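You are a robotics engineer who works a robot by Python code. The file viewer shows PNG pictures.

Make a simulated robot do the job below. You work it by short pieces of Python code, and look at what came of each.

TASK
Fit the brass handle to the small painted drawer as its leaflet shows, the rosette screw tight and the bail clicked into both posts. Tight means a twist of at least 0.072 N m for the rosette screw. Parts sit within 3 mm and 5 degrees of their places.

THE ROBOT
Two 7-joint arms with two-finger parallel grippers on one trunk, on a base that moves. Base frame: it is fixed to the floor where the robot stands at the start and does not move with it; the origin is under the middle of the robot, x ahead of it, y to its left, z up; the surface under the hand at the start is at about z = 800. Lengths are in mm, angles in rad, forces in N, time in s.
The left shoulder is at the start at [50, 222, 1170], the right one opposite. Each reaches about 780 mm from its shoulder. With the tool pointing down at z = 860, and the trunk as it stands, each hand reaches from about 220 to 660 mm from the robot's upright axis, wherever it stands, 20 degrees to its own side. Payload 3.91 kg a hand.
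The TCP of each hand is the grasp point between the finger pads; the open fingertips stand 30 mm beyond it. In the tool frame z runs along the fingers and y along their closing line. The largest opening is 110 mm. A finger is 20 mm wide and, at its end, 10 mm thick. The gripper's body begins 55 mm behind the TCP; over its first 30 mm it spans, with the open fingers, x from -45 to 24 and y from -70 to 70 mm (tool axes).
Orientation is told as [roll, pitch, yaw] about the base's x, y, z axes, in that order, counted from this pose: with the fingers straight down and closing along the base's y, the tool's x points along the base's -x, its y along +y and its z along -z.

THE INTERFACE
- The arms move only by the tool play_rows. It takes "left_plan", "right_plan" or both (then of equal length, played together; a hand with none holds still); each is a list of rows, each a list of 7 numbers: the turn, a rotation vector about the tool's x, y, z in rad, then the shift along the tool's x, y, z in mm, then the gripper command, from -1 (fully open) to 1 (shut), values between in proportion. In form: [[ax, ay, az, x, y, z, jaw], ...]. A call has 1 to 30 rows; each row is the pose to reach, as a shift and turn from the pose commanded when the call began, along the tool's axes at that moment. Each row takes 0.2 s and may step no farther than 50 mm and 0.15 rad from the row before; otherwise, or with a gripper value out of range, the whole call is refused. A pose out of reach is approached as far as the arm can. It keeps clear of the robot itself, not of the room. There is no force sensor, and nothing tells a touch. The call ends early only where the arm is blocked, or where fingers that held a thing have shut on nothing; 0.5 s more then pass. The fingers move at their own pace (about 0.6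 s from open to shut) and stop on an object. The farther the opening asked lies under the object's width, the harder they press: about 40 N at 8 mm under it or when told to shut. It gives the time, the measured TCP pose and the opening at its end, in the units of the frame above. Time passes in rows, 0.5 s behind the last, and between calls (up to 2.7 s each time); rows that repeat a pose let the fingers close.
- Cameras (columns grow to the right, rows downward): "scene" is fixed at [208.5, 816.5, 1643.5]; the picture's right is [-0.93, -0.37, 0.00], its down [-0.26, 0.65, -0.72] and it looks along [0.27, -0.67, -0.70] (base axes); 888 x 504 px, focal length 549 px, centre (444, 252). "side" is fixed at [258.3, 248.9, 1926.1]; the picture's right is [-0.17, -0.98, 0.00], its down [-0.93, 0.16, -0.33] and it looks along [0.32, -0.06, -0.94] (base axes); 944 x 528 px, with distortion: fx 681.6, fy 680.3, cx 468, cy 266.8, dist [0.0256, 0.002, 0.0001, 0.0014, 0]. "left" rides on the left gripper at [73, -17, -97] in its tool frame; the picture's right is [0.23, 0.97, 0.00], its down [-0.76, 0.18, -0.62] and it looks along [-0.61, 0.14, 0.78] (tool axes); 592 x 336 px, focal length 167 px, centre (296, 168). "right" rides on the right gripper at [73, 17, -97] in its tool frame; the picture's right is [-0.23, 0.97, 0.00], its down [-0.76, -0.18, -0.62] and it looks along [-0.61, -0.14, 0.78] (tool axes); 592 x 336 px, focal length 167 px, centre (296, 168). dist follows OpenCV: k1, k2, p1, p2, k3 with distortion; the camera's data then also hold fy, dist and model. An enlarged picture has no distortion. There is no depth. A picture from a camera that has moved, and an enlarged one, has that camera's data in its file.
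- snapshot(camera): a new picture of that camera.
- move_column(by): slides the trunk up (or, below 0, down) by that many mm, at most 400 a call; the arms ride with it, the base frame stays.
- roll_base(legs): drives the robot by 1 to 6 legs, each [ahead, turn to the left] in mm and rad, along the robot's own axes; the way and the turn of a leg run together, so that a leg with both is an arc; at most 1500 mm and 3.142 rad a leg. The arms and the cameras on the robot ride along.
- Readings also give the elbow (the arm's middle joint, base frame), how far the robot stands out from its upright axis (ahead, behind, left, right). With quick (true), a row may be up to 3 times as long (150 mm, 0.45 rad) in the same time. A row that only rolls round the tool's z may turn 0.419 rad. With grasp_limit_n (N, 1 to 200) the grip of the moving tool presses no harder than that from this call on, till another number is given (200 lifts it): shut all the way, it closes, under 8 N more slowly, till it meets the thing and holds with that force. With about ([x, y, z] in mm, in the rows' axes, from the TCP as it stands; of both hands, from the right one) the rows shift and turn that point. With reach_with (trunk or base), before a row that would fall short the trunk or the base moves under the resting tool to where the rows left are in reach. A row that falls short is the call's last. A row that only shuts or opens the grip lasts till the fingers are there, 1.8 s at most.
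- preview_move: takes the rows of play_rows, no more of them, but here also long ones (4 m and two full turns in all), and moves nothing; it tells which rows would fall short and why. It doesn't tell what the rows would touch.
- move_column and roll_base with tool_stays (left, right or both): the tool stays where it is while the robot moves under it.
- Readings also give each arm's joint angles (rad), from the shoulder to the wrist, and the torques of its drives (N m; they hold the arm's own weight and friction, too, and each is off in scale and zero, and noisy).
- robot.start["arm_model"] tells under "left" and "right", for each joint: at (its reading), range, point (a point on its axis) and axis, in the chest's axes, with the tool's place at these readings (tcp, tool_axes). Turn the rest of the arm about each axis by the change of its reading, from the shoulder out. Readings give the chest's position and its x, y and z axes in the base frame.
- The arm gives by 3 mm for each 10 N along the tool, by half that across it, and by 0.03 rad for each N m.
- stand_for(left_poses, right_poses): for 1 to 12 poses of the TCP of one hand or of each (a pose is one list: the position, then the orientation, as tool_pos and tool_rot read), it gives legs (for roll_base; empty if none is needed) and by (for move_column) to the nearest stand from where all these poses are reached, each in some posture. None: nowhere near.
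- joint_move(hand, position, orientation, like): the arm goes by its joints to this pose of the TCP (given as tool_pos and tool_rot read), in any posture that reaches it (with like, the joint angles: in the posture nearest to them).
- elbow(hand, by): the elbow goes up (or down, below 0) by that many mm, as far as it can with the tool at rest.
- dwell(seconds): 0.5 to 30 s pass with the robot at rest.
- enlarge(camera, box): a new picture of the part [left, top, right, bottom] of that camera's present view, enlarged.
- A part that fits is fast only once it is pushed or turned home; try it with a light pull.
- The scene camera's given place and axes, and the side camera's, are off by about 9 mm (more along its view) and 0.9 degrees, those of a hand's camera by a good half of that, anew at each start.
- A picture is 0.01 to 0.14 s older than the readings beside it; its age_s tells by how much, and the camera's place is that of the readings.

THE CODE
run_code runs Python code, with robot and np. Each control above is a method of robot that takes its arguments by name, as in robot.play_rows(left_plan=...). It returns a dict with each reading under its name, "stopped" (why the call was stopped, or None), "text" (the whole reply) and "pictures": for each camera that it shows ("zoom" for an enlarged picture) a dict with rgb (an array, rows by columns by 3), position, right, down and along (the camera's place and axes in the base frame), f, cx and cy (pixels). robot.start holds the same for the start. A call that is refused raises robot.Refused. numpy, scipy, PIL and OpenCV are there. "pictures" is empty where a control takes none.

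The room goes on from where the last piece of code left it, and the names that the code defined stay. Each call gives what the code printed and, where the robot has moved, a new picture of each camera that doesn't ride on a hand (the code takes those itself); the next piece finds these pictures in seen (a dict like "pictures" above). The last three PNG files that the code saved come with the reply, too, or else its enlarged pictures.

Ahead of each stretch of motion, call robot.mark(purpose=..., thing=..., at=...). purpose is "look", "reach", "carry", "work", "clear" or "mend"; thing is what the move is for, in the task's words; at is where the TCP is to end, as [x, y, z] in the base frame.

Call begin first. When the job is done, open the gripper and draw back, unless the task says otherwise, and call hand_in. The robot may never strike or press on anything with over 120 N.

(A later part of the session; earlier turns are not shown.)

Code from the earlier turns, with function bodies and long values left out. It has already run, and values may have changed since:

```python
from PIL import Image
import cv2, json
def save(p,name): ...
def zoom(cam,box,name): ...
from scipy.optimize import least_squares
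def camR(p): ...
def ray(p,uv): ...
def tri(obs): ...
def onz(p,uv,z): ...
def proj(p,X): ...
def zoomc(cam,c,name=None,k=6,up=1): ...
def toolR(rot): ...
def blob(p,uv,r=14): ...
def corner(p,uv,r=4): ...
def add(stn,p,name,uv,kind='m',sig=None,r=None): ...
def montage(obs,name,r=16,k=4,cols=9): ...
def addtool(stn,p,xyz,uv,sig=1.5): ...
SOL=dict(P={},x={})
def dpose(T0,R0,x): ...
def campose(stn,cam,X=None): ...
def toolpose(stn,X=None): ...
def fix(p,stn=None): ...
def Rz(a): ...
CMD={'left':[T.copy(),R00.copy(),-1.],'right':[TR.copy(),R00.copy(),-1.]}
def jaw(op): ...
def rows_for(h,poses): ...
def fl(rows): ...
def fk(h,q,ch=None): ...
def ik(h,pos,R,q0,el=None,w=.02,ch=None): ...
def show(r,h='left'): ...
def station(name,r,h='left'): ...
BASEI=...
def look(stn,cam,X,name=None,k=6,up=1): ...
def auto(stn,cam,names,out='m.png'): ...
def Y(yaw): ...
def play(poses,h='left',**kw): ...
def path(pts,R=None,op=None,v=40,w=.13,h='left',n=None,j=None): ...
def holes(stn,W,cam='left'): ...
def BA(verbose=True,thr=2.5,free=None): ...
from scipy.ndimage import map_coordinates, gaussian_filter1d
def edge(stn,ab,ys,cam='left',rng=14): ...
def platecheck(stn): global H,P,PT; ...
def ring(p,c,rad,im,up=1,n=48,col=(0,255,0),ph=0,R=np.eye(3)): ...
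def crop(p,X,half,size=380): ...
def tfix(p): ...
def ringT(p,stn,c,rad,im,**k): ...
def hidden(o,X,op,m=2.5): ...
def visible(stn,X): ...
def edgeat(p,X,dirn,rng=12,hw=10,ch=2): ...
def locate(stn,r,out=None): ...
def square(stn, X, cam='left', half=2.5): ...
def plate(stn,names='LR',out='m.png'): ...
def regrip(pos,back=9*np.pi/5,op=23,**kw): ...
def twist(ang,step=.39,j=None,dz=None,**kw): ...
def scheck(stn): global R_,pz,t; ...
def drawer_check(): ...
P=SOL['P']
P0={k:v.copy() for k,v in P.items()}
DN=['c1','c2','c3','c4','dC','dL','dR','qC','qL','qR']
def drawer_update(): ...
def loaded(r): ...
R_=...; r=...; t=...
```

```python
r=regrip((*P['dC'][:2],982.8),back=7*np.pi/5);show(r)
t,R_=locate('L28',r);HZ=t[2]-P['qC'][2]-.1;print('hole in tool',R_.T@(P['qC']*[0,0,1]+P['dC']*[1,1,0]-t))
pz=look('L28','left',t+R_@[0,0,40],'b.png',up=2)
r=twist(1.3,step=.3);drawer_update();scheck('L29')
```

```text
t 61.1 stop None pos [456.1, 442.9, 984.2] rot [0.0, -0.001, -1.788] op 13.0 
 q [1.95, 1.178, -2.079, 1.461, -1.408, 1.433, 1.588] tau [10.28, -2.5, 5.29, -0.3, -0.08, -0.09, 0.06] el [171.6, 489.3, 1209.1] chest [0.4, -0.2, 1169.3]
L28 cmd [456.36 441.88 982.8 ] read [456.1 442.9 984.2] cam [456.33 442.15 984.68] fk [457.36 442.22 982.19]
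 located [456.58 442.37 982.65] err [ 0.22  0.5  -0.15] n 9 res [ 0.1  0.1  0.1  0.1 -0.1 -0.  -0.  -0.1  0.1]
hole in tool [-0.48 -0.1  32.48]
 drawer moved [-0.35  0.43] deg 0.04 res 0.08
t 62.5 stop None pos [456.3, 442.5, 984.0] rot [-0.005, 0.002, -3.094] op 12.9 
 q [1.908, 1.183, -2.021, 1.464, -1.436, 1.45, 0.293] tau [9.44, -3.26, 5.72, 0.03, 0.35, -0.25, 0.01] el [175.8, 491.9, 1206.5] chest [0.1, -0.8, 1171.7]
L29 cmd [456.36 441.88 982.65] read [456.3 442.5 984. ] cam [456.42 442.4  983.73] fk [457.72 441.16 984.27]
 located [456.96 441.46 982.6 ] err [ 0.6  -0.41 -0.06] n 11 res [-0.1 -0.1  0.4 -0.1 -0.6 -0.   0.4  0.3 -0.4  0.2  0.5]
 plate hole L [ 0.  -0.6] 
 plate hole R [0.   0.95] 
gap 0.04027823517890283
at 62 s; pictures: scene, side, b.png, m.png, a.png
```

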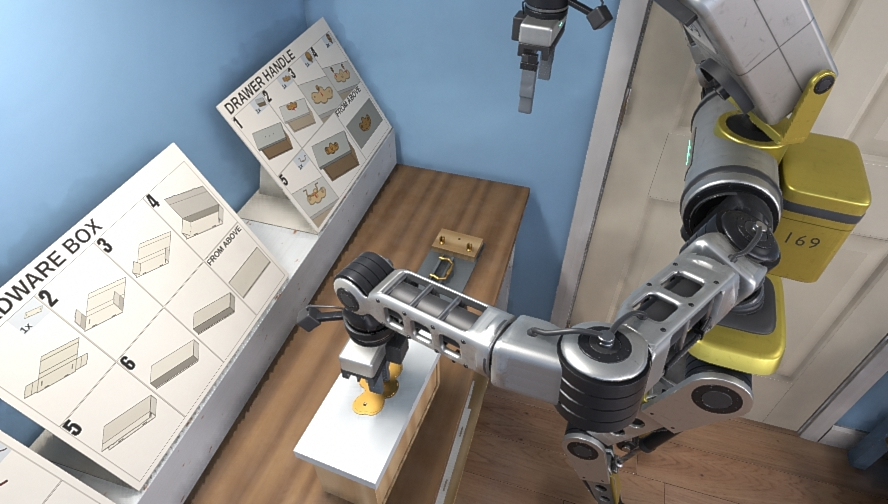

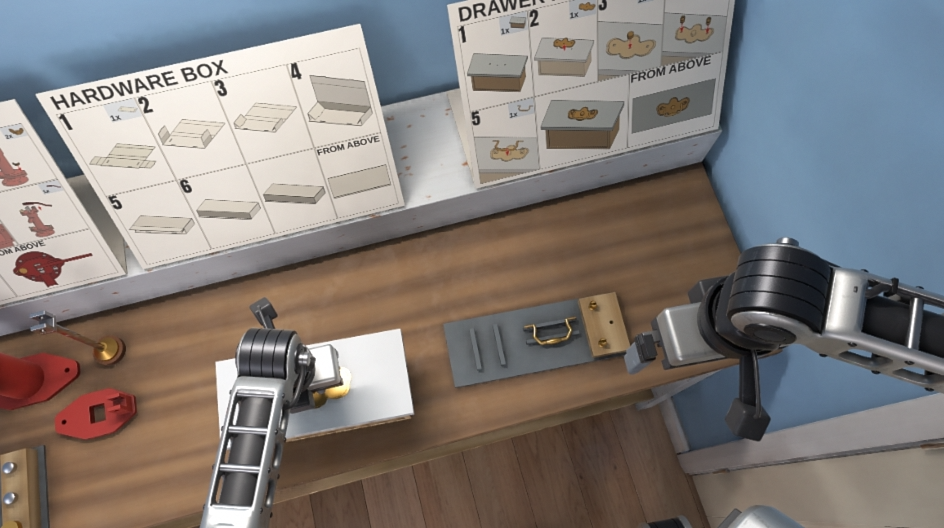

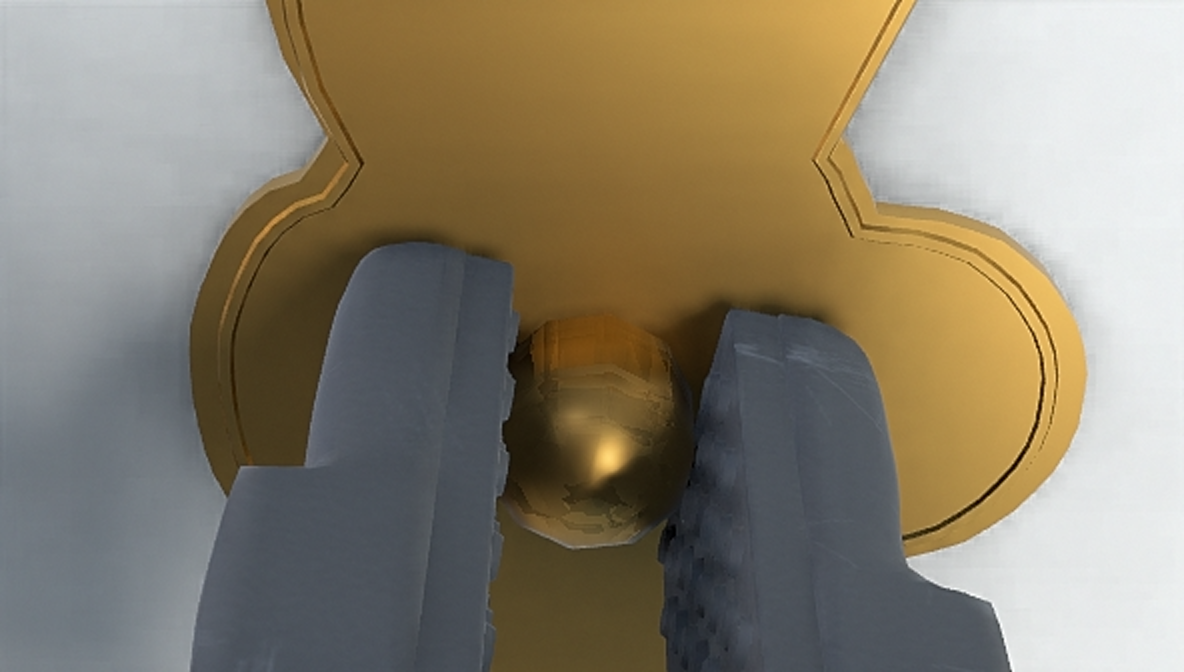

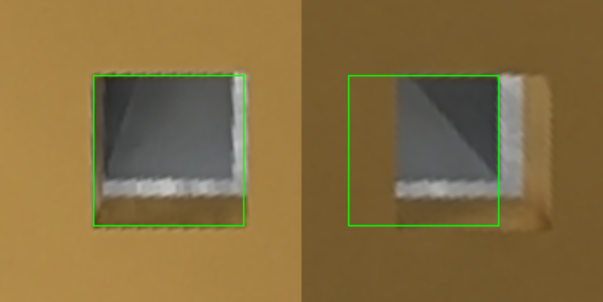

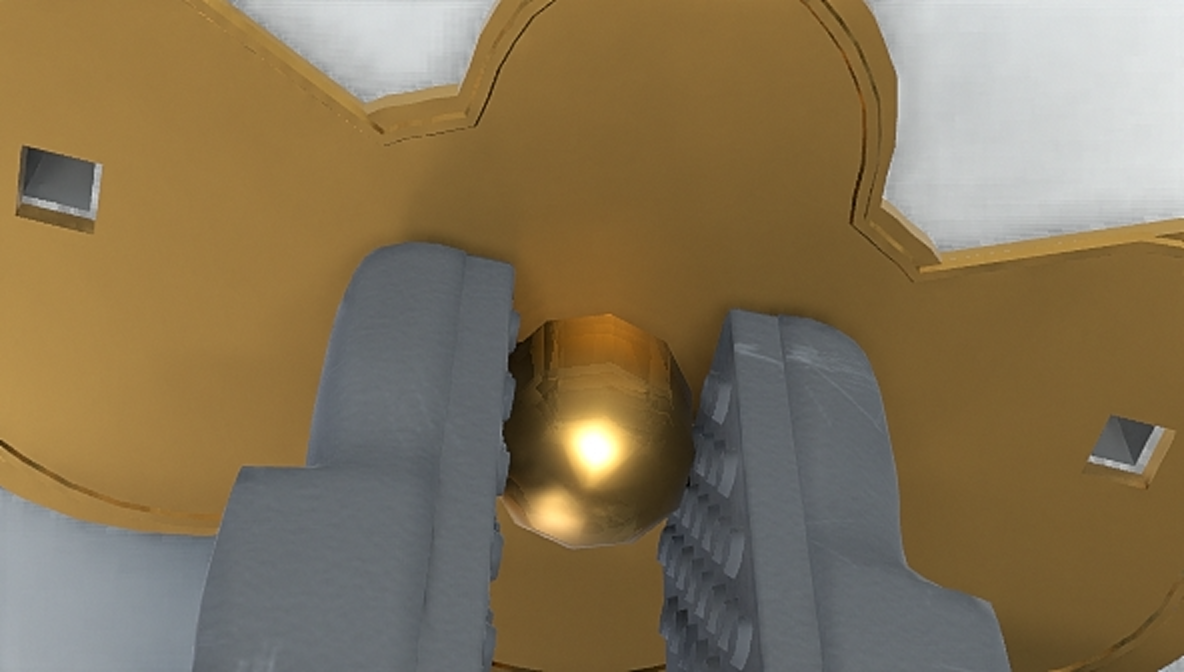

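```python
heads=[]
def headpic():
    p=zoomc('left',(302,168),k=12);heads.append(p['rgb'][:,130:460]);Image.fromarray(np.hstack(heads[-4:])).save('h.png')
headpic()
for i in range(3):
    r=twist(.4,step=.2);show(r);headpic()
    t,R_=locate('L30',r);d=plate('L30','R')['R']-P['dR']
    if loaded(r) or abs(d[0])>.7: break
drawer_update()
```

```text
t 63.2 stop None pos [456.2, 442.3, 984.0] rot [-0.005, 0.0, 2.792] op 12.9 
 q [1.885, 1.189, -1.991, 1.468, -1.447, 1.457, -0.101] tau [9.42, -2.76, 5.55, 0.3, 0.27, -0.21, 0.0] el [175.0, 491.5, 1202.5] chest [0.1, -0.7, 1171.7]
L30 cmd [456.36 441.88 982.61] read [456.2 442.3 984. ] cam [456.24 441.19 983.78] fk [457.03 440.9  983.31]
 located [457.01 441.39 982.54] err [ 0.65 -0.49 -0.07] n 10 res [-0.  -0.1  0.  -0.4  0.1  0.1  0.4 -0.3  0.1  0.4]
 plate hole R [ 0.05 -0.55] 
t 63.9 stop None pos [456.1, 442.5, 984.0] rot [0.001, 0.001, 2.39] op 12.9 
 q [1.904, 1.187, -2.018, 1.464, -1.431, 1.449, -0.511] tau [9.12, -2.92, 5.16, -0.06, 0.46, 0.37, -0.02] el [172.3, 491.8, 1203.1] chest [0.5, -0.9, 1172.0]
L30 cmd [456.36 441.88 982.56] read [456.1 442.5 984. ] cam [456.96 441.19 982.93] fk [457.07 441.06 983.55]
 located [456.75 441.48 982.48] err [ 0.39 -0.39 -0.08] n 14 res [-0.   0.1 -0.1 -0.1  0.   0.1  0.3  0.1 -0.1 -0.2 -0.  -0.2  0.2  0.2]
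 plate hole R [-0.1  -0.65] 
t 64.7 stop None pos [455.8, 442.4, 984.0] rot [-0.004, 0.004, 1.994] op 12.9 
 q [1.883, 1.196, -1.986, 1.471, -1.445, 1.456, -0.902] tau [9.69, -1.94, 5.54, 0.21, 0.22, 0.4, 0.0] el [173.9, 493.7, 1200.3] chest [0.6, -0.7, 1172.0]
L30 cmd [456.36 441.88 982.51] read [455.8 442.4 984. ] cam [456.14 440.46 982.07] fk [456.52 441.37 983.71]
 located [456.44 441.39 982.49] err [ 0.08 -0.49 -0.03] n 10 res [-0.2 -0.1  0.   0.3  0.3 -0.1 -0.  -0.  -0.   0. ]
 plate hole R [-0.2  -0.65] 
 drawer moved [-0.48  0.41] deg 0.03 res 0.09
at 65 s; pictures: scene, side, h.png, m.png
```

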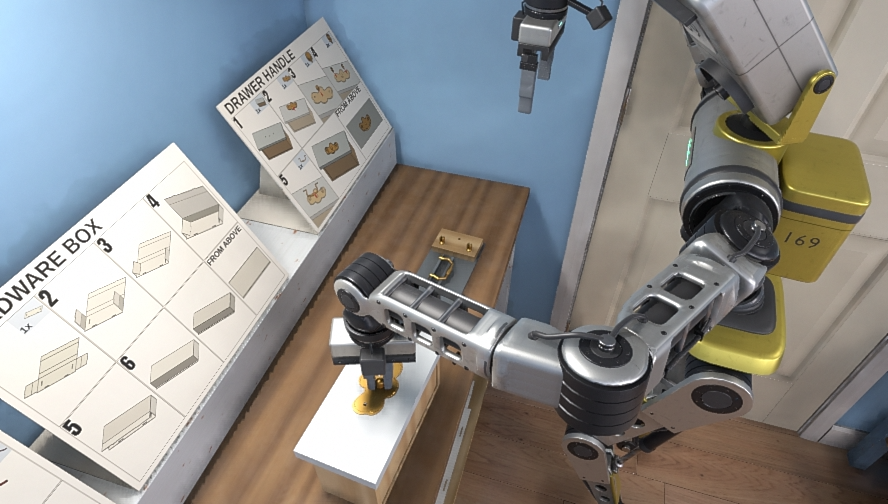

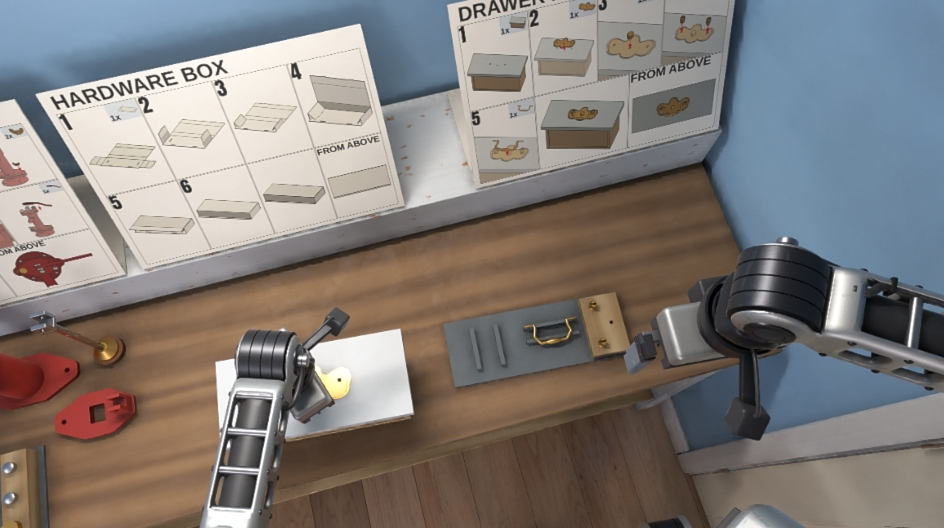

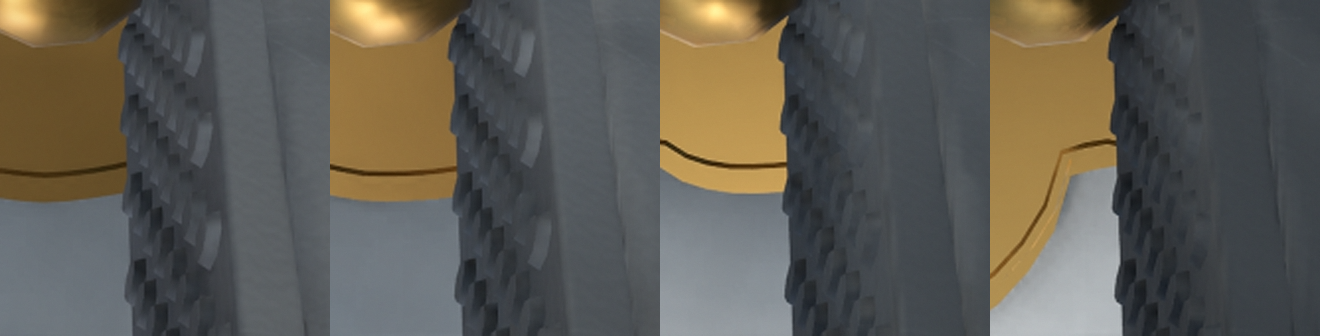

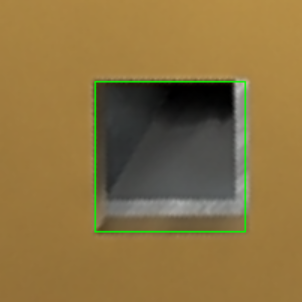

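```python
heads=[]
def headpic(p=None):
    if p is None:
        p=zoomc('left',proj(tfix(dict(BASEI['left'],cam='left')),[0,0,29]),k=6)
    q=tfix(p);k=22;u=np.arange(-10*k,10*k+1)/k;ims=[]
    W=np.stack(np.meshgrid(-u,u,[24.7],indexing='ij'),-1)[:,:,0];c=(W-q['position'])@camR(q)
    im=np.stack([map_coordinates(p['rgb'][...,i].astype(float),[p['cy']-.5+p['f']*c[...,1]/c[...,2],p['cx']-.5+p['f']*c[...,0]/c[...,2]],order=3) for i in range(3)],-1).clip(0,255).astype(np.uint8)
    heads.append(im);Image.fromarray(np.hstack(heads[-3:])).save('h.png');return p
headpic(pz);p=headpic();Image.fromarray(cv2.resize(p['rgb'],None,fx=2,fy=2,interpolation=cv2.INTER_CUBIC)).save('a.png')
```

```text
at 65 s; pictures: h.png, a.png
```

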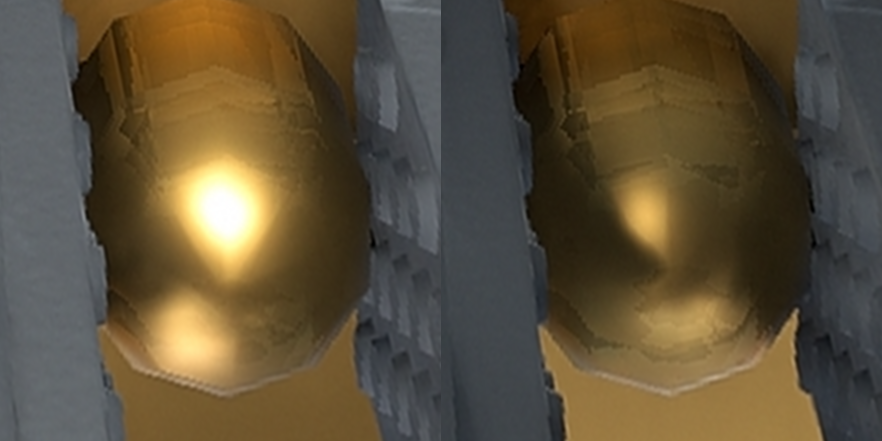

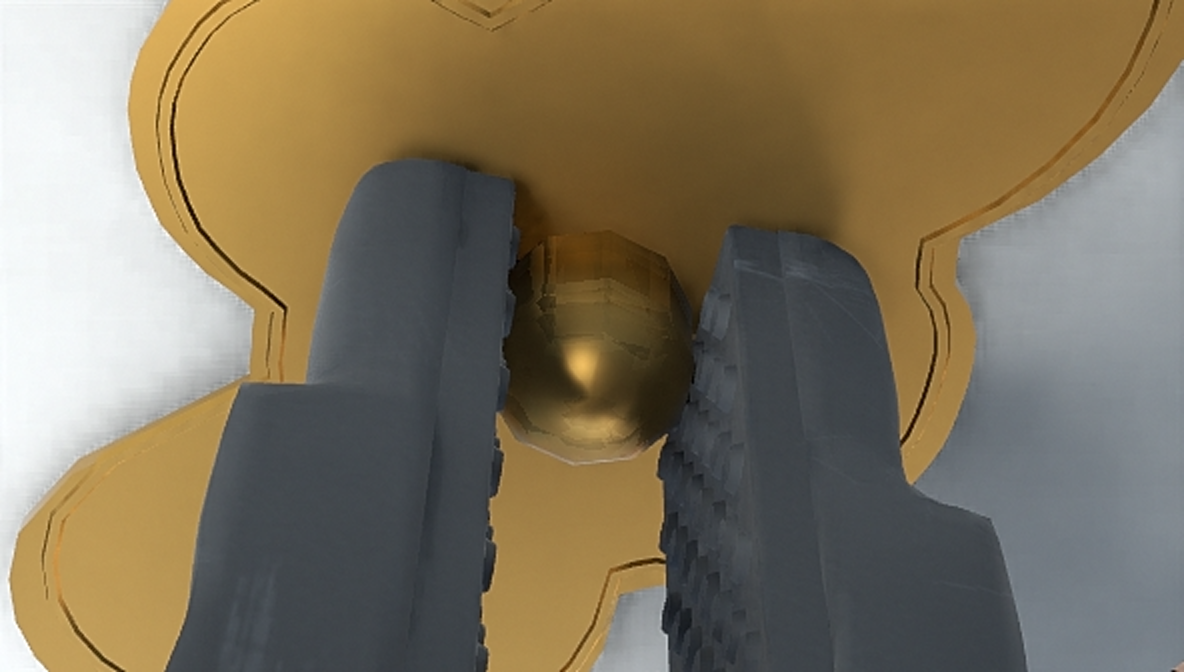

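```python
for i in range(2):
    r=twist(.25,step=.13);show(r);headpic()
    t,R_=locate('L31',r);d=plate('L31','R')['R']-P['dR']
    if loaded(r) or abs(d[0])>.7: break
drawer_update()
```

```text
t 65.4 stop None pos [456.0, 442.4, 983.9] rot [-0.001, 0.003, 1.743] op 12.9 
 q [1.869, 1.194, -1.967, 1.464, -1.447, 1.464, -1.157] tau [10.69, -1.68, 5.81, -0.14, 0.1, 0.25, -0.02] el [173.2, 493.1, 1198.9] chest [0.5, -1.0, 1172.0]
L31 cmd [456.36 441.88 982.48] read [456.  442.4 983.9] cam [456.65 441.43 982.99] fk [457.18 441.12 984.13]
 located [456.34 441.52 982.47] err [-0.02 -0.36 -0.01] n 9 res [-0.2 -0.1  0.1  0.3  0.2 -0.  -0.1 -0.1  0. ]
 plate hole R [-0.2  -0.55] 
t 66.2 stop None pos [455.8, 442.4, 983.9] rot [-0.003, 0.005, 1.496] op 12.9 
 q [1.855, 1.197, -1.948, 1.468, -1.454, 1.468, -1.401] tau [10.84, -1.81, 5.83, 0.15, 0.24, 0.37, -0.02] el [173.9, 491.6, 1198.6] chest [0.6, -0.8, 1172.0]
L31 cmd [456.36 441.88 982.46] read [455.8 442.4 983.9] cam [455.21 441.39 983.62] fk [457.04 440.56 983.82]
 located [456.3  441.22 982.39] err [-0.06 -0.65 -0.07] n 9 res [ 0.   0.   0.   0.1 -0.2 -0.1  0.4 -0.1 -0.1]
 plate hole R [-0.15 -0.85] 
 drawer moved [-0.39  0.41] deg 0.03 res 0.07
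at 66 s; pictures: scene, side, h.png, m.png
```

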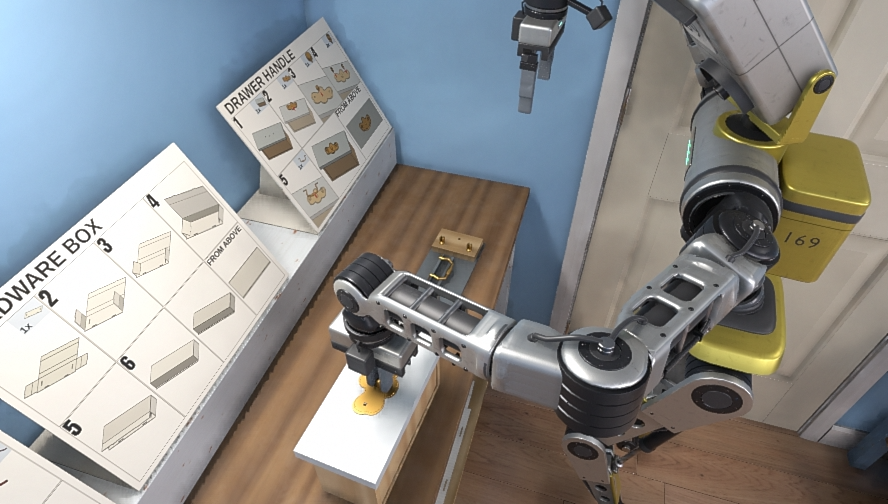

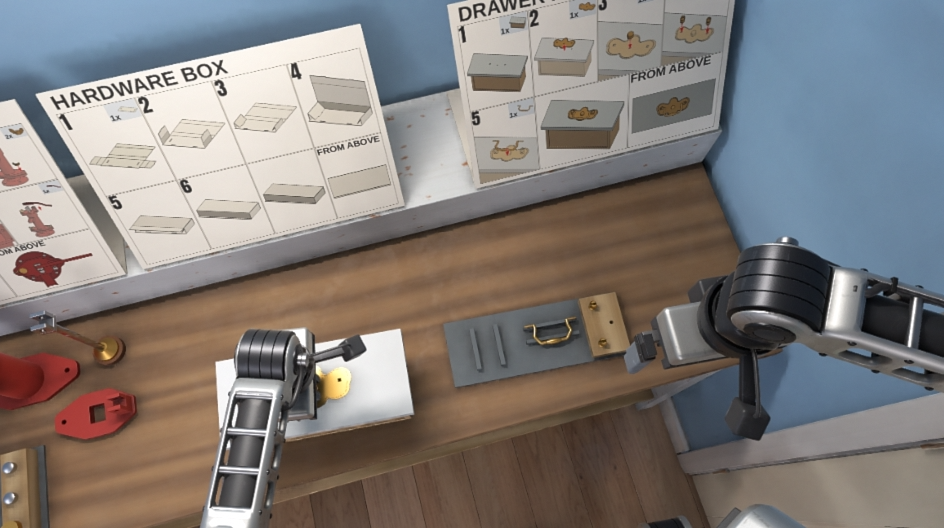

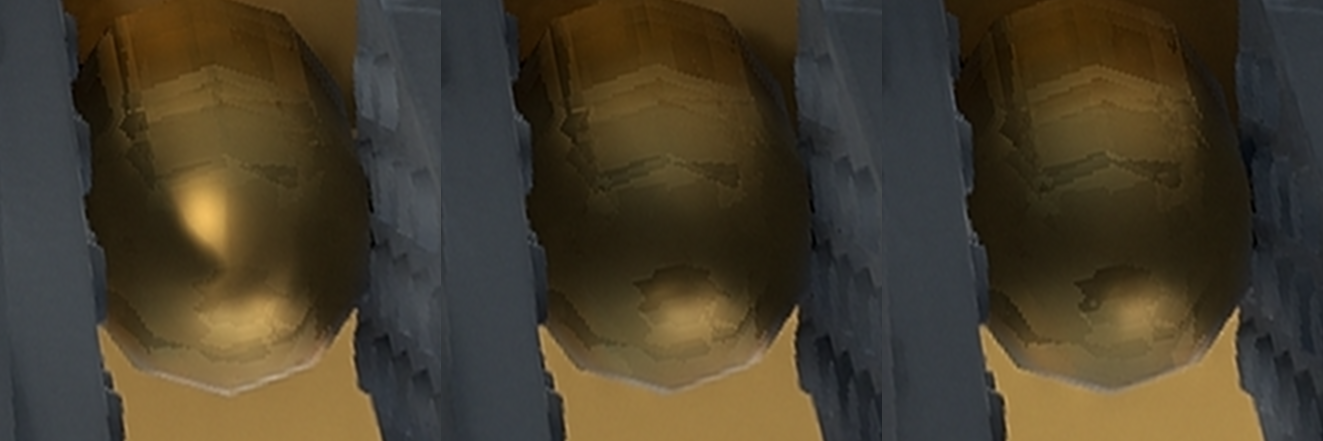

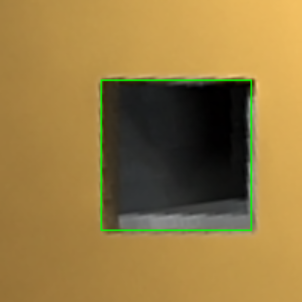

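```python
def loaded(r): return r['left_joint torques'][6]<-.09 or r['left_opening']>13.05
for i in range(4):
    r=twist(.36,step=.18);show(r);headpic()
    t,R_=locate('L32',r);d=plate('L32','R')['R']-P['dR']
    if loaded(r) or abs(d[0])>.7: break
drawer_update()
```

```text
t 67.3 stop None pos [455.9, 442.5, 983.9] rot [-0.001, 0.004, 1.132] op 12.9 
 q [1.89, 1.19, -1.993, 1.463, -1.436, 1.463, -1.768] tau [10.81, -2.85, 5.94, -0.87, -0.12, -0.03, 0.07] el [173.7, 490.7, 1201.7] chest [0.4, 0.7, 1169.0]
L32 cmd [456.36 441.88 982.41] read [455.9 442.5 983.9] cam [456.34 443.   984.08] fk [456.46 442.66 982.17]
 located [456.41 442.7  982.31] err [ 0.05  0.83 -0.11] n 10 res [-0.   0.1 -0.   0.1 -0.2 -0.1  0.1 -0.   0.1  0.1]
 plate hole R [-0.1  0.5] 
t 68.1 stop None pos [455.7, 442.5, 983.9] rot [-0.003, -0.002, 0.772] op 12.9 
 q [1.873, 1.197, -1.965, 1.47, -1.45, 1.466, -2.126] tau [10.58, -2.51, 6.28, -0.83, -0.18, 0.03, 0.0] el [173.2, 492.1, 1199.0] chest [0.4, 0.8, 1169.1]
L32 cmd [456.36 441.88 982.37] read [455.7 442.5 983.9] cam [457.21 442.84 983.82] fk [456.9  442.6  983.04]
 located [456.22 442.18 982.19] err [-0.14  0.31 -0.18] n 13 res [ 0.1  0.  -0.  -0.1 -0.1  0.  -0.1 -0.3 -0.1  0.1  0.3  0.2  0.2]
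 plate hole R [-0.15  0.  ] 
t 68.8 stop None pos [455.7, 442.6, 983.8] rot [-0.002, -0.001, 0.412] op 12.9 
 q [1.852, 1.199, -1.939, 1.466, -1.456, 1.475, -2.484] tau [10.66, -1.91, 6.31, -0.79, -0.1, -0.05, 0.01] el [170.5, 494.5, 1197.4] chest [0.4, 0.8, 1169.1]
L32 cmd [456.36 441.88 982.33] read [455.7 442.6 983.8] cam [457.21 441.45 984.19] fk [456.63 443.17 982.36]
 located [456.17 441.91 982.39] err [-0.19  0.04  0.05] n 8 res [-0.   0.   0.   0.1 -0.4  0.4  0.2 -0. ]
 plate hole R [-0.2 -0.4] 
t 69.5 stop None pos [455.8, 442.7, 983.8] rot [-0.004, 0.0, 0.049] op 12.9 
 q [1.85, 1.197, -1.941, 1.463, -1.454, 1.475, -2.85] tau [11.37, -2.52, 6.76, -0.96, -0.21, 0.07, -0.01] el [173.9, 492.4, 1197.2] chest [0.4, 0.6, 1171.0]
L32 cmd [456.36 441.88 982.29] read [455.8 442.7 983.8] cam [456.67 441.14 983.47] fk [456.44 443.02 983.07]
 located [456.14 442.05 982.38] err [-0.22  0.17  0.09] n 10 res [ 0.1 -0.  -0.4 -0.2  0.   0.3 -0.1 -0.1  0.3  0. ]
 plate hole R [-0.25 -0.4 ] 
 drawer moved [-0.36  0.42] deg 0.04 res 0.08
at 69 s; pictures: scene, side, h.png, m.png
```

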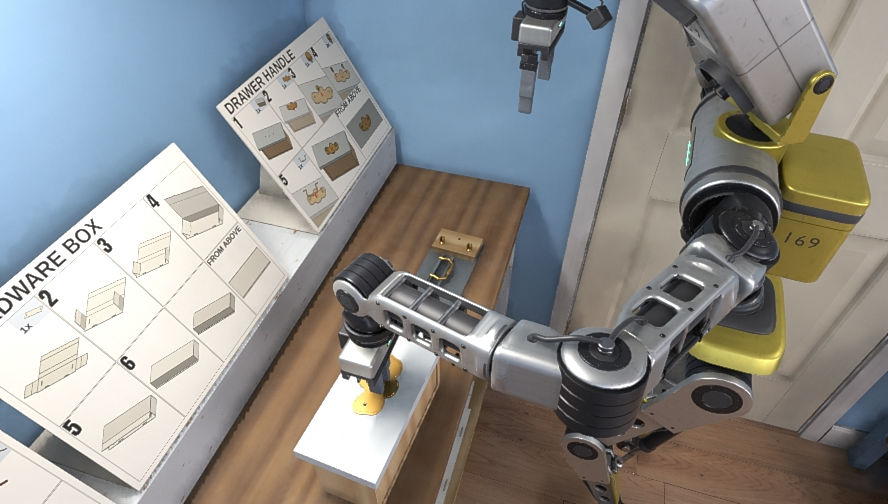

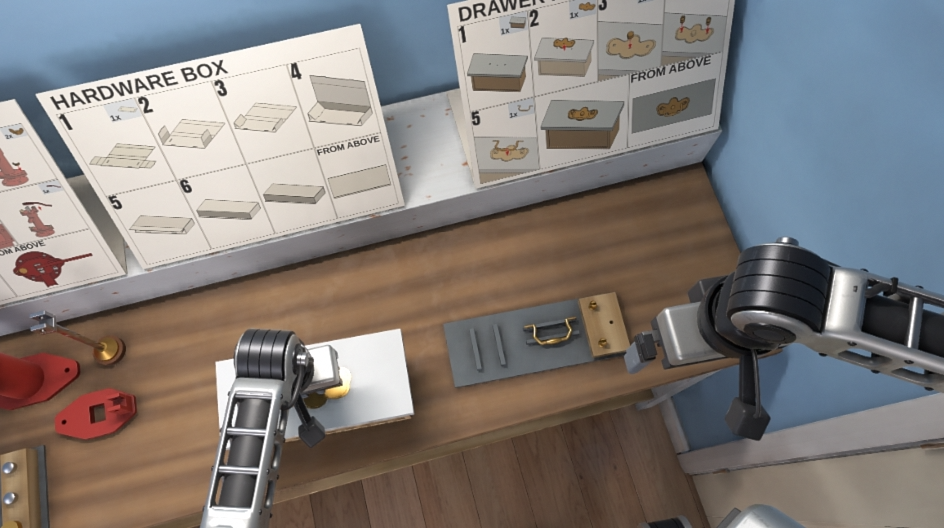

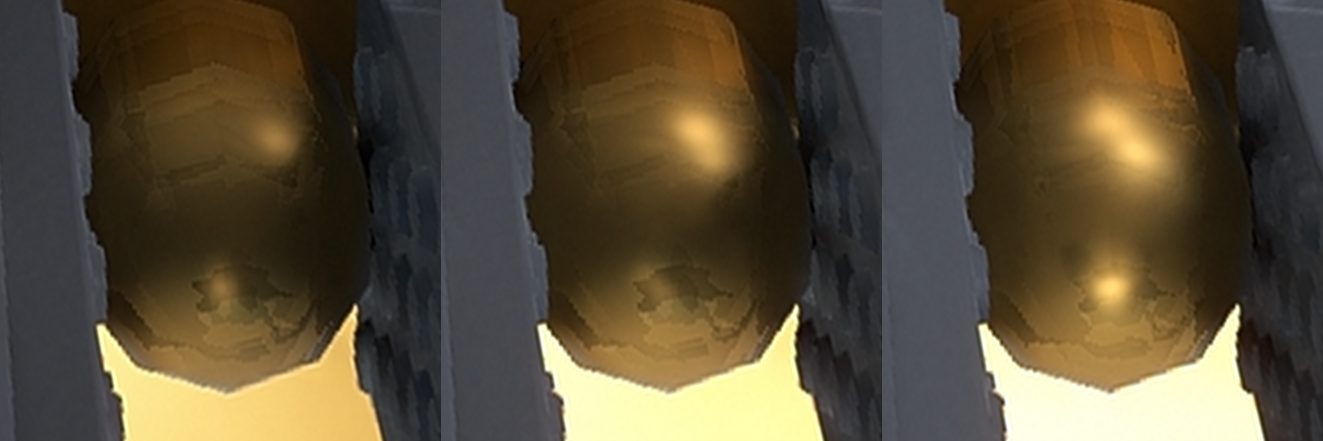

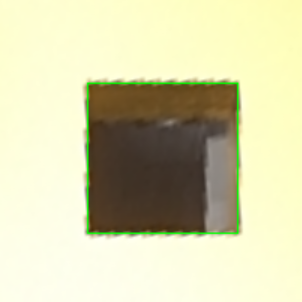

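```python
r=regrip((*P['dC'][:2],982.6),back=7*np.pi/5);show(r);headpic()
t,R_=locate('L33',r);print('hole in tool',R_.T@(P['qC']*[0,0,1]+P['dC']*[1,1,0]-t))
op0=r['left_opening']
def loaded(r): return r['left_joint torques'][6]<-.07 or r['left_opening']>op0+.15
for i in range(8):
    r=twist(.5,step=.25,dz=.07);show(r);headpic()
    t,R_=locate('L34',r);n='R' if visible('L34',P['dR']) else 'L';d=plate('L34',n)[n]-P['d'+n]
    if loaded(r) or abs(d[0])>.7: break
drawer_update()
```

```text
t 74.2 stop None pos [455.7, 441.3, 985.0] rot [0.002, 0.002, -1.834] op 12.9 
 q [1.955, 1.18, -2.079, 1.468, -1.412, 1.436, 1.548] tau [8.51, -3.05, 4.78, -0.6, -0.03, -0.19, -0.01] el [175.1, 491.3, 1208.6] chest [-1.1, 0.5, 1170.5]
L33 cmd [456.5  441.88 982.6 ] read [455.7 441.3 985. ] cam [455.98 440.67 985.31] fk [455.38 442.32 984.92]
 located [456.46 441.66 984.27] err [-0.03 -0.23  1.67] n 9 res [-0.   0.  -0.  -0.   0.1 -0.3 -0.2 -0.1  0.3]
hole in tool [ 0.19 -0.09 34.1 ]
t 75.0 stop None pos [455.6, 441.3, 985.0] rot [0.001, 0.001, -2.334] op 12.9 
 q [1.927, 1.185, -2.039, 1.468, -1.426, 1.447, 1.051] tau [8.46, -2.37, 4.93, -0.1, 0.03, -0.05, -0.01] el [171.4, 490.5, 1207.1] chest [-1.2, 0.4, 1170.5]
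L34 cmd [456.5  441.88 982.53] read [455.6 441.3 985. ] cam [456.88 441.55 985.59] fk [455.72 441.98 985.09]
 located [456.32 441.53 984.23] err [-0.18 -0.35  1.7 ] n 11 res [-0.2 -0.2  0.1  0.   0.1  0.2 -0.3 -0.3 -0.   0.3  0.1]
 plate hole L [-0.05 -0.4 ] 
t 75.9 stop None pos [455.5, 441.5, 984.9] rot [0.0, 0.004, -2.836] op 12.9 
 q [1.93, 1.185, -2.047, 1.47, -1.426, 1.443, 0.548] tau [8.37, -2.34, 4.86, -0.11, 0.08, -0.02, -0.02] el [173.9, 490.1, 1203.9] chest [-1.2, 0.4, 1170.9]
L34 cmd [456.5  441.88 982.46] read [455.5 441.5 984.9] cam [455.85 442.49 985.27] fk [455.21 442.15 984.23]
 located [456.14 441.74 984.21] err [-0.35 -0.14  1.75] n 16 res [-0.3 -0.2 -0.1  0.1  0.2  0.4 -0.4 -0.2 -0.2 -0.1  0.1  0.1  0.3 -0.1 -0.1  0.1]
 plate hole L [-0.1 -0.4] 
t 76.6 stop None pos [455.6, 441.7, 984.8] rot [0.001, -0.004, 2.953] op 12.9 
 q [1.902, 1.187, -2.007, 1.461, -1.431, 1.461, 0.051] tau [8.29, -2.22, 4.64, -0.21, 0.02, 0.02, 0.02] el [173.0, 488.7, 1205.4] chest [-1.1, 0.4, 1170.9]
L34 cmd [456.5  441.88 982.39] read [455.6 441.7 984.8] cam [456.3  442.16 984.98] fk [455.36 442.5  985.05]
 located [456.56 441.74 984.18] err [ 0.06 -0.14  1.79] n 10 res [-0.2 -0.1  0.1 -0.4  0.   0.3  0.3 -0.5  0.2  0.5]
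 plate hole R [ 0.05 -0.5 ] 
t 77.3 stop None pos [455.6, 441.7, 984.7] rot [-0.002, -0.002, 2.453] op 12.9 
 q [1.909, 1.185, -2.021, 1.464, -1.433, 1.454, -0.445] tau [7.81, -2.08, 4.25, 0.28, 0.11, -0.04, 0.02] el [174.5, 487.1, 1206.8] chest [0.0, 0.5, 1169.1]
L34 cmd [456.5  441.88 982.32] read [455.6 441.7 984.7] cam [457.48 442.52 984.29] fk [456.49 442.76 981.93]
 located [456.58 441.71 984.09] err [ 0.09 -0.17  1.77] n 7 res [-0.5 -0.1  0.2  0.6 -0.5  0.7 -0. ]
 plate hole R [ 0.05 -0.65] 
t 78.0 stop None pos [455.6, 441.8, 984.6] rot [-0.006, -0.002, 1.955] op 12.9 
 q [1.883, 1.192, -1.983, 1.47, -1.45, 1.463, -0.939] tau [8.12, -2.68, 4.84, 0.19, 0.32, -0.04, 0.0] el [175.4, 492.1, 1200.7] chest [0.1, 0.9, 1169.1]
L34 cmd [456.5  441.88 982.25] read [455.6 441.8 984.6] cam [455.91 441.61 984.82] fk [456.48 442.86 982.02]
 located [456.33 442.28 983.87] err [-0.17  0.4   1.62] n 9 res [-0.4 -0.2  0.1  0.2  0.4 -0.2  0.   0.1  0.3]
 plate hole R [-0.1 -0.2] 
t 78.9 stop None pos [455.8, 441.8, 984.5] rot [-0.002, -0.005, 1.453] op 12.9 
 q [1.894, 1.19, -1.998, 1.468, -1.443, 1.459, -1.445] tau [7.96, -2.93, 4.38, 0.28, 0.68, 0.26, -0.03] el [175.7, 492.7, 1201.2] chest [0.3, 0.9, 1169.3]
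L34 cmd [456.5  441.88 982.18] read [455.8 441.8 984.5] cam [456.81 442.31 984.13] fk [456.75 443.04 982.4 ]
 located [456.5  442.55 983.7 ] err [0.   0.66 1.52] n 9 res [-0.   0.   0.  -0.   0.  -0.1  0.1  0.1  0. ]
 plate hole R [-0.15  0.15] 
t 79.6 stop None pos [456.4, 442.6, 983.5] rot [0.004, -0.006, 0.951] op 12.9 
 q [1.866, 1.192, -1.962, 1.468, -1.457, 1.47, -1.943] tau [7.13, -2.96, 4.14, 0.42, 0.75, 0.17, 0.01] el [172.4, 490.7, 1202.4] chest [0.1, 0.8, 1169.3]
L34 cmd [456.5  441.88 982.11] read [456.4 442.6 983.5] cam [456.51 441.53 984.68] fk [456.68 442.66 981.7 ]
 located [456.68 442.36 983.51] err [0.18 0.48 1.4 ] n 11 res [ 0.1  0.  -0.1 -0.1 -0.1 -0.  -0.2  0.1  0.1  0.2  0.1]
 plate hole R [-0.1  0.1] 
t 80.4 stop None pos [456.1, 442.6, 983.1] rot [-0.005, 0.0, 0.454] op 12.9 
 q [1.838, 1.199, -1.923, 1.464, -1.461, 1.478, -2.443] tau [8.49, -2.27, 4.53, -0.4, 0.07, 0.06, -0.04] el [175.7, 493.3, 1198.1] chest [0.0, 0.6, 1169.3]
L34 cmd [456.5  441.88 982.04] read [456.1 442.6 983.1] cam [455.91 441.68 983.77] fk [456.57 442.93 981.76]
 located [456.03 442.03 983.35] err [-0.46  0.15  1.31] n 8 res [ 0.4  0.1 -0.2 -0.4 -0.4  0.4  0.1 -0.2]
 plate hole R [-0.3  -0.25] 
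 drawer moved [-0.37  0.41] deg 0.03 res 0.08
at 80 s; pictures: scene, side, h.png, m.png
```

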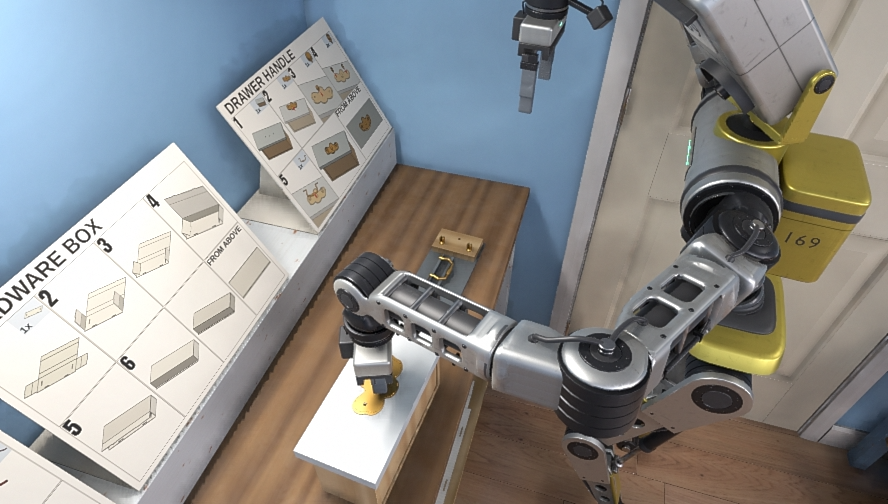

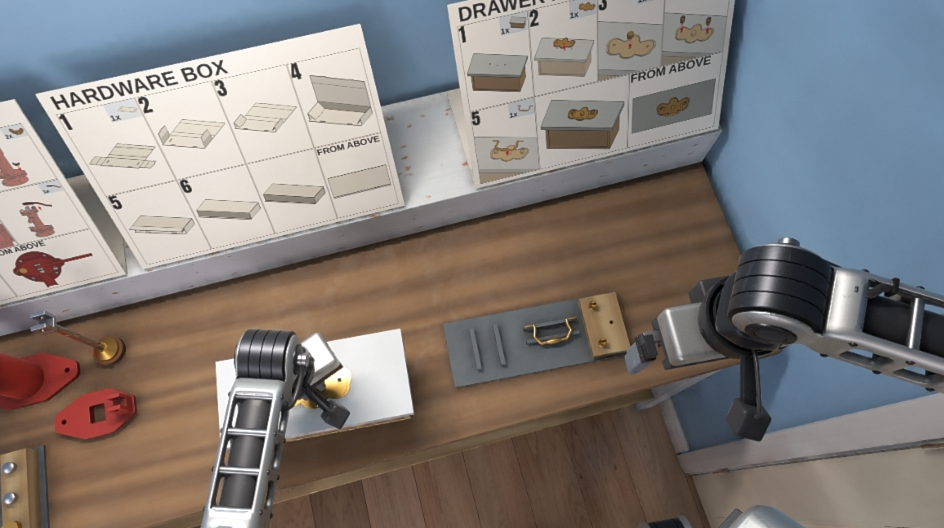

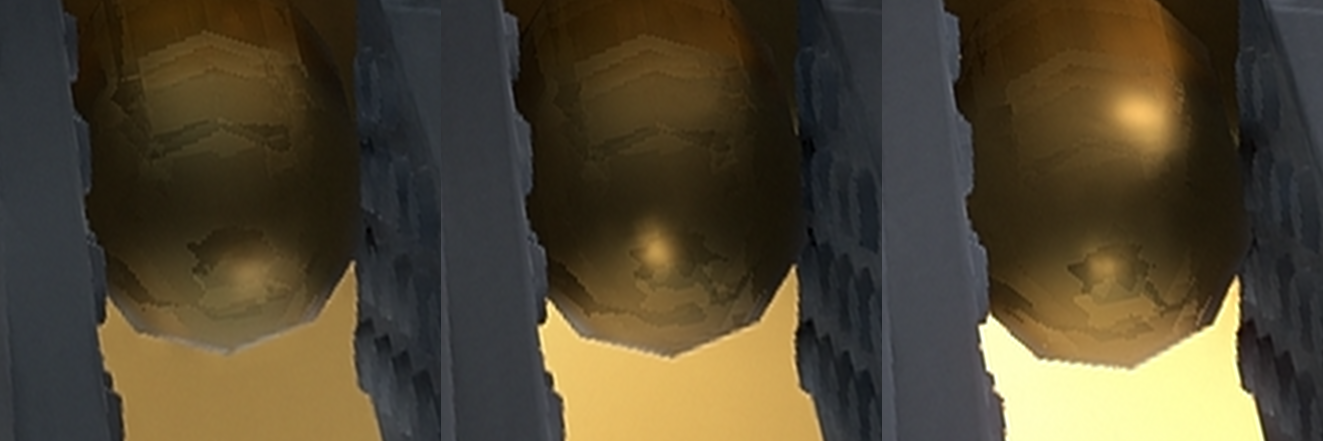

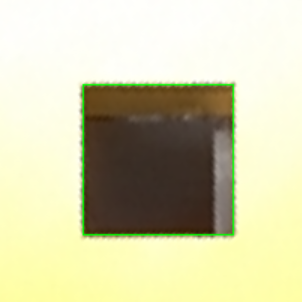

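```python
c,Rc,j=CMD['left']
r=play([(c,Rc@Rz(a),1.) for a in(.01,.07,.14,.2)],grasp_limit_n=28);show(r);p=headpic()
t,R_=locate('L35',r);plate('L35','R');drawer_update()
```

```text
t 81.5 stop None pos [456.0, 442.7, 983.1] rot [-0.003, -0.003, 0.262] op 13.0 
 q [1.876, 1.196, -1.972, 1.466, -1.447, 1.464, -2.641] tau [8.01, -1.69, 4.62, 0.14, -0.02, 0.12, -0.08] el [171.1, 491.3, 1198.7] chest [0.1, 1.1, 1169.7]
L35 cmd [456.5  441.88 982.04] read [456.  442.7 983.1] cam [455.68 441.06 984.75] fk [456.56 443.88 982.96]
 located [455.95 441.93 983.31] err [-0.54  0.05  1.27] n 9 res [ 0.2  0.  -0.2 -0.4 -0.1  0.4  0.2  0.2 -0.2]
 plate hole R [-0.35 -0.4 ] 
 drawer moved [-0.37  0.4 ] deg 0.03 res 0.08
at 81 s; pictures: scene, side, h.png, m.png
```

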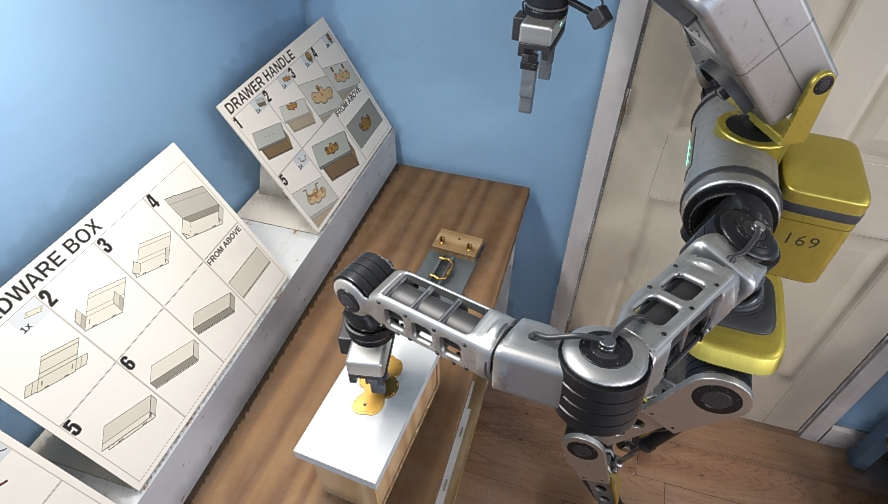

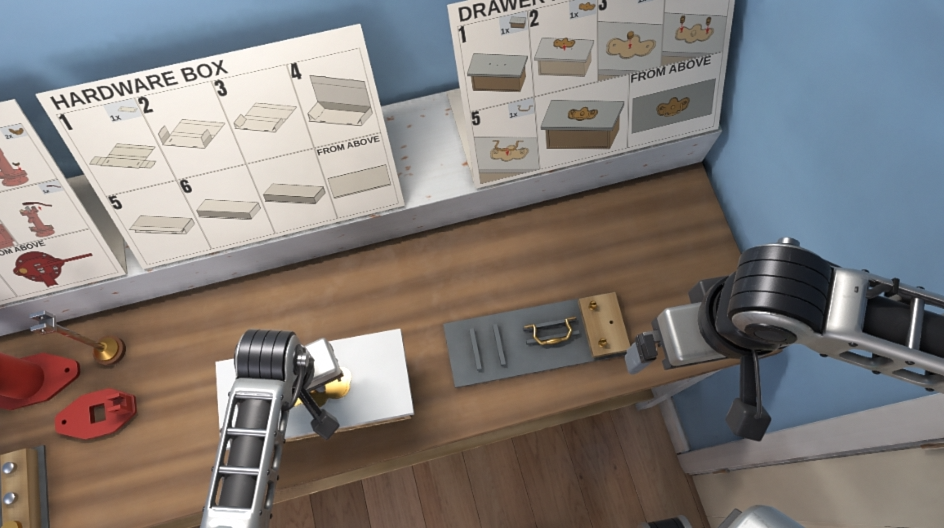

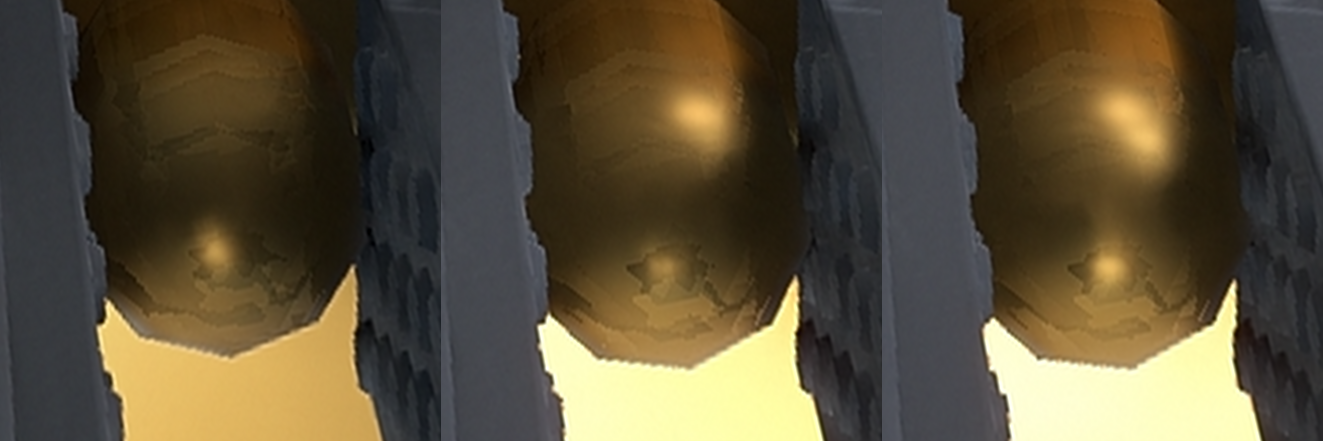

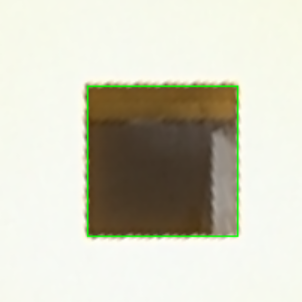

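```python
c,Rc,j=CMD['left']
r=play([(c,Rc@Rz(a),1.) for a in(.07,.14)]);show(r);p=headpic()
ts=[r['left_joint torques'][6]]
for i in range(2): r=robot.dwell(seconds=.5);ts.append(r['left_joint torques'][6])
print(ts);show(r);headpic()
t,R_=locate('L36',r);plate('L36','LR');drawer_update()
```

```text
t 82.2 stop None pos [456.0, 442.6, 983.0] rot [0.001, -0.002, 0.116] op 12.3 
 q [1.868, 1.194, -1.962, 1.463, -1.45, 1.47, -2.784] tau [8.78, -2.53, 4.77, -0.84, -0.2, -0.21, -0.08] el [175.4, 491.1, 1199.3] chest [-0.1, 1.0, 1169.7]
[-0.08, -0.03, 0.0]
t 83.2 stop None pos [456.0, 442.6, 983.0] rot [0.001, -0.002, 0.114] op 12.3 
 q [1.868, 1.194, -1.962, 1.463, -1.45, 1.47, -2.786] tau [9.05, -2.27, 4.72, -0.56, -0.21, -0.31, 0.0] el [175.4, 491.1, 1199.3] chest [-0.1, 1.0, 1169.7]
L36 cmd [456.5  441.88 982.04] read [456.  442.6 983. ] cam [456.63 441.62 984.11] fk [456.54 443.73 982.96]
 located [455.91 441.78 983.17] err [-0.59 -0.1   1.13] n 9 res [ 0.2  0.  -0.2 -0.1  0.   0.1  0.3  0.2 -0.4]
 plate hole L [-0.4  -0.35] (maybe hidden)
 plate hole R [-0.3 -0.4] 
 drawer moved [-0.35  0.41] deg 0.04 res 0.07
at 83 s; pictures: scene, side, h.png, m.png
```

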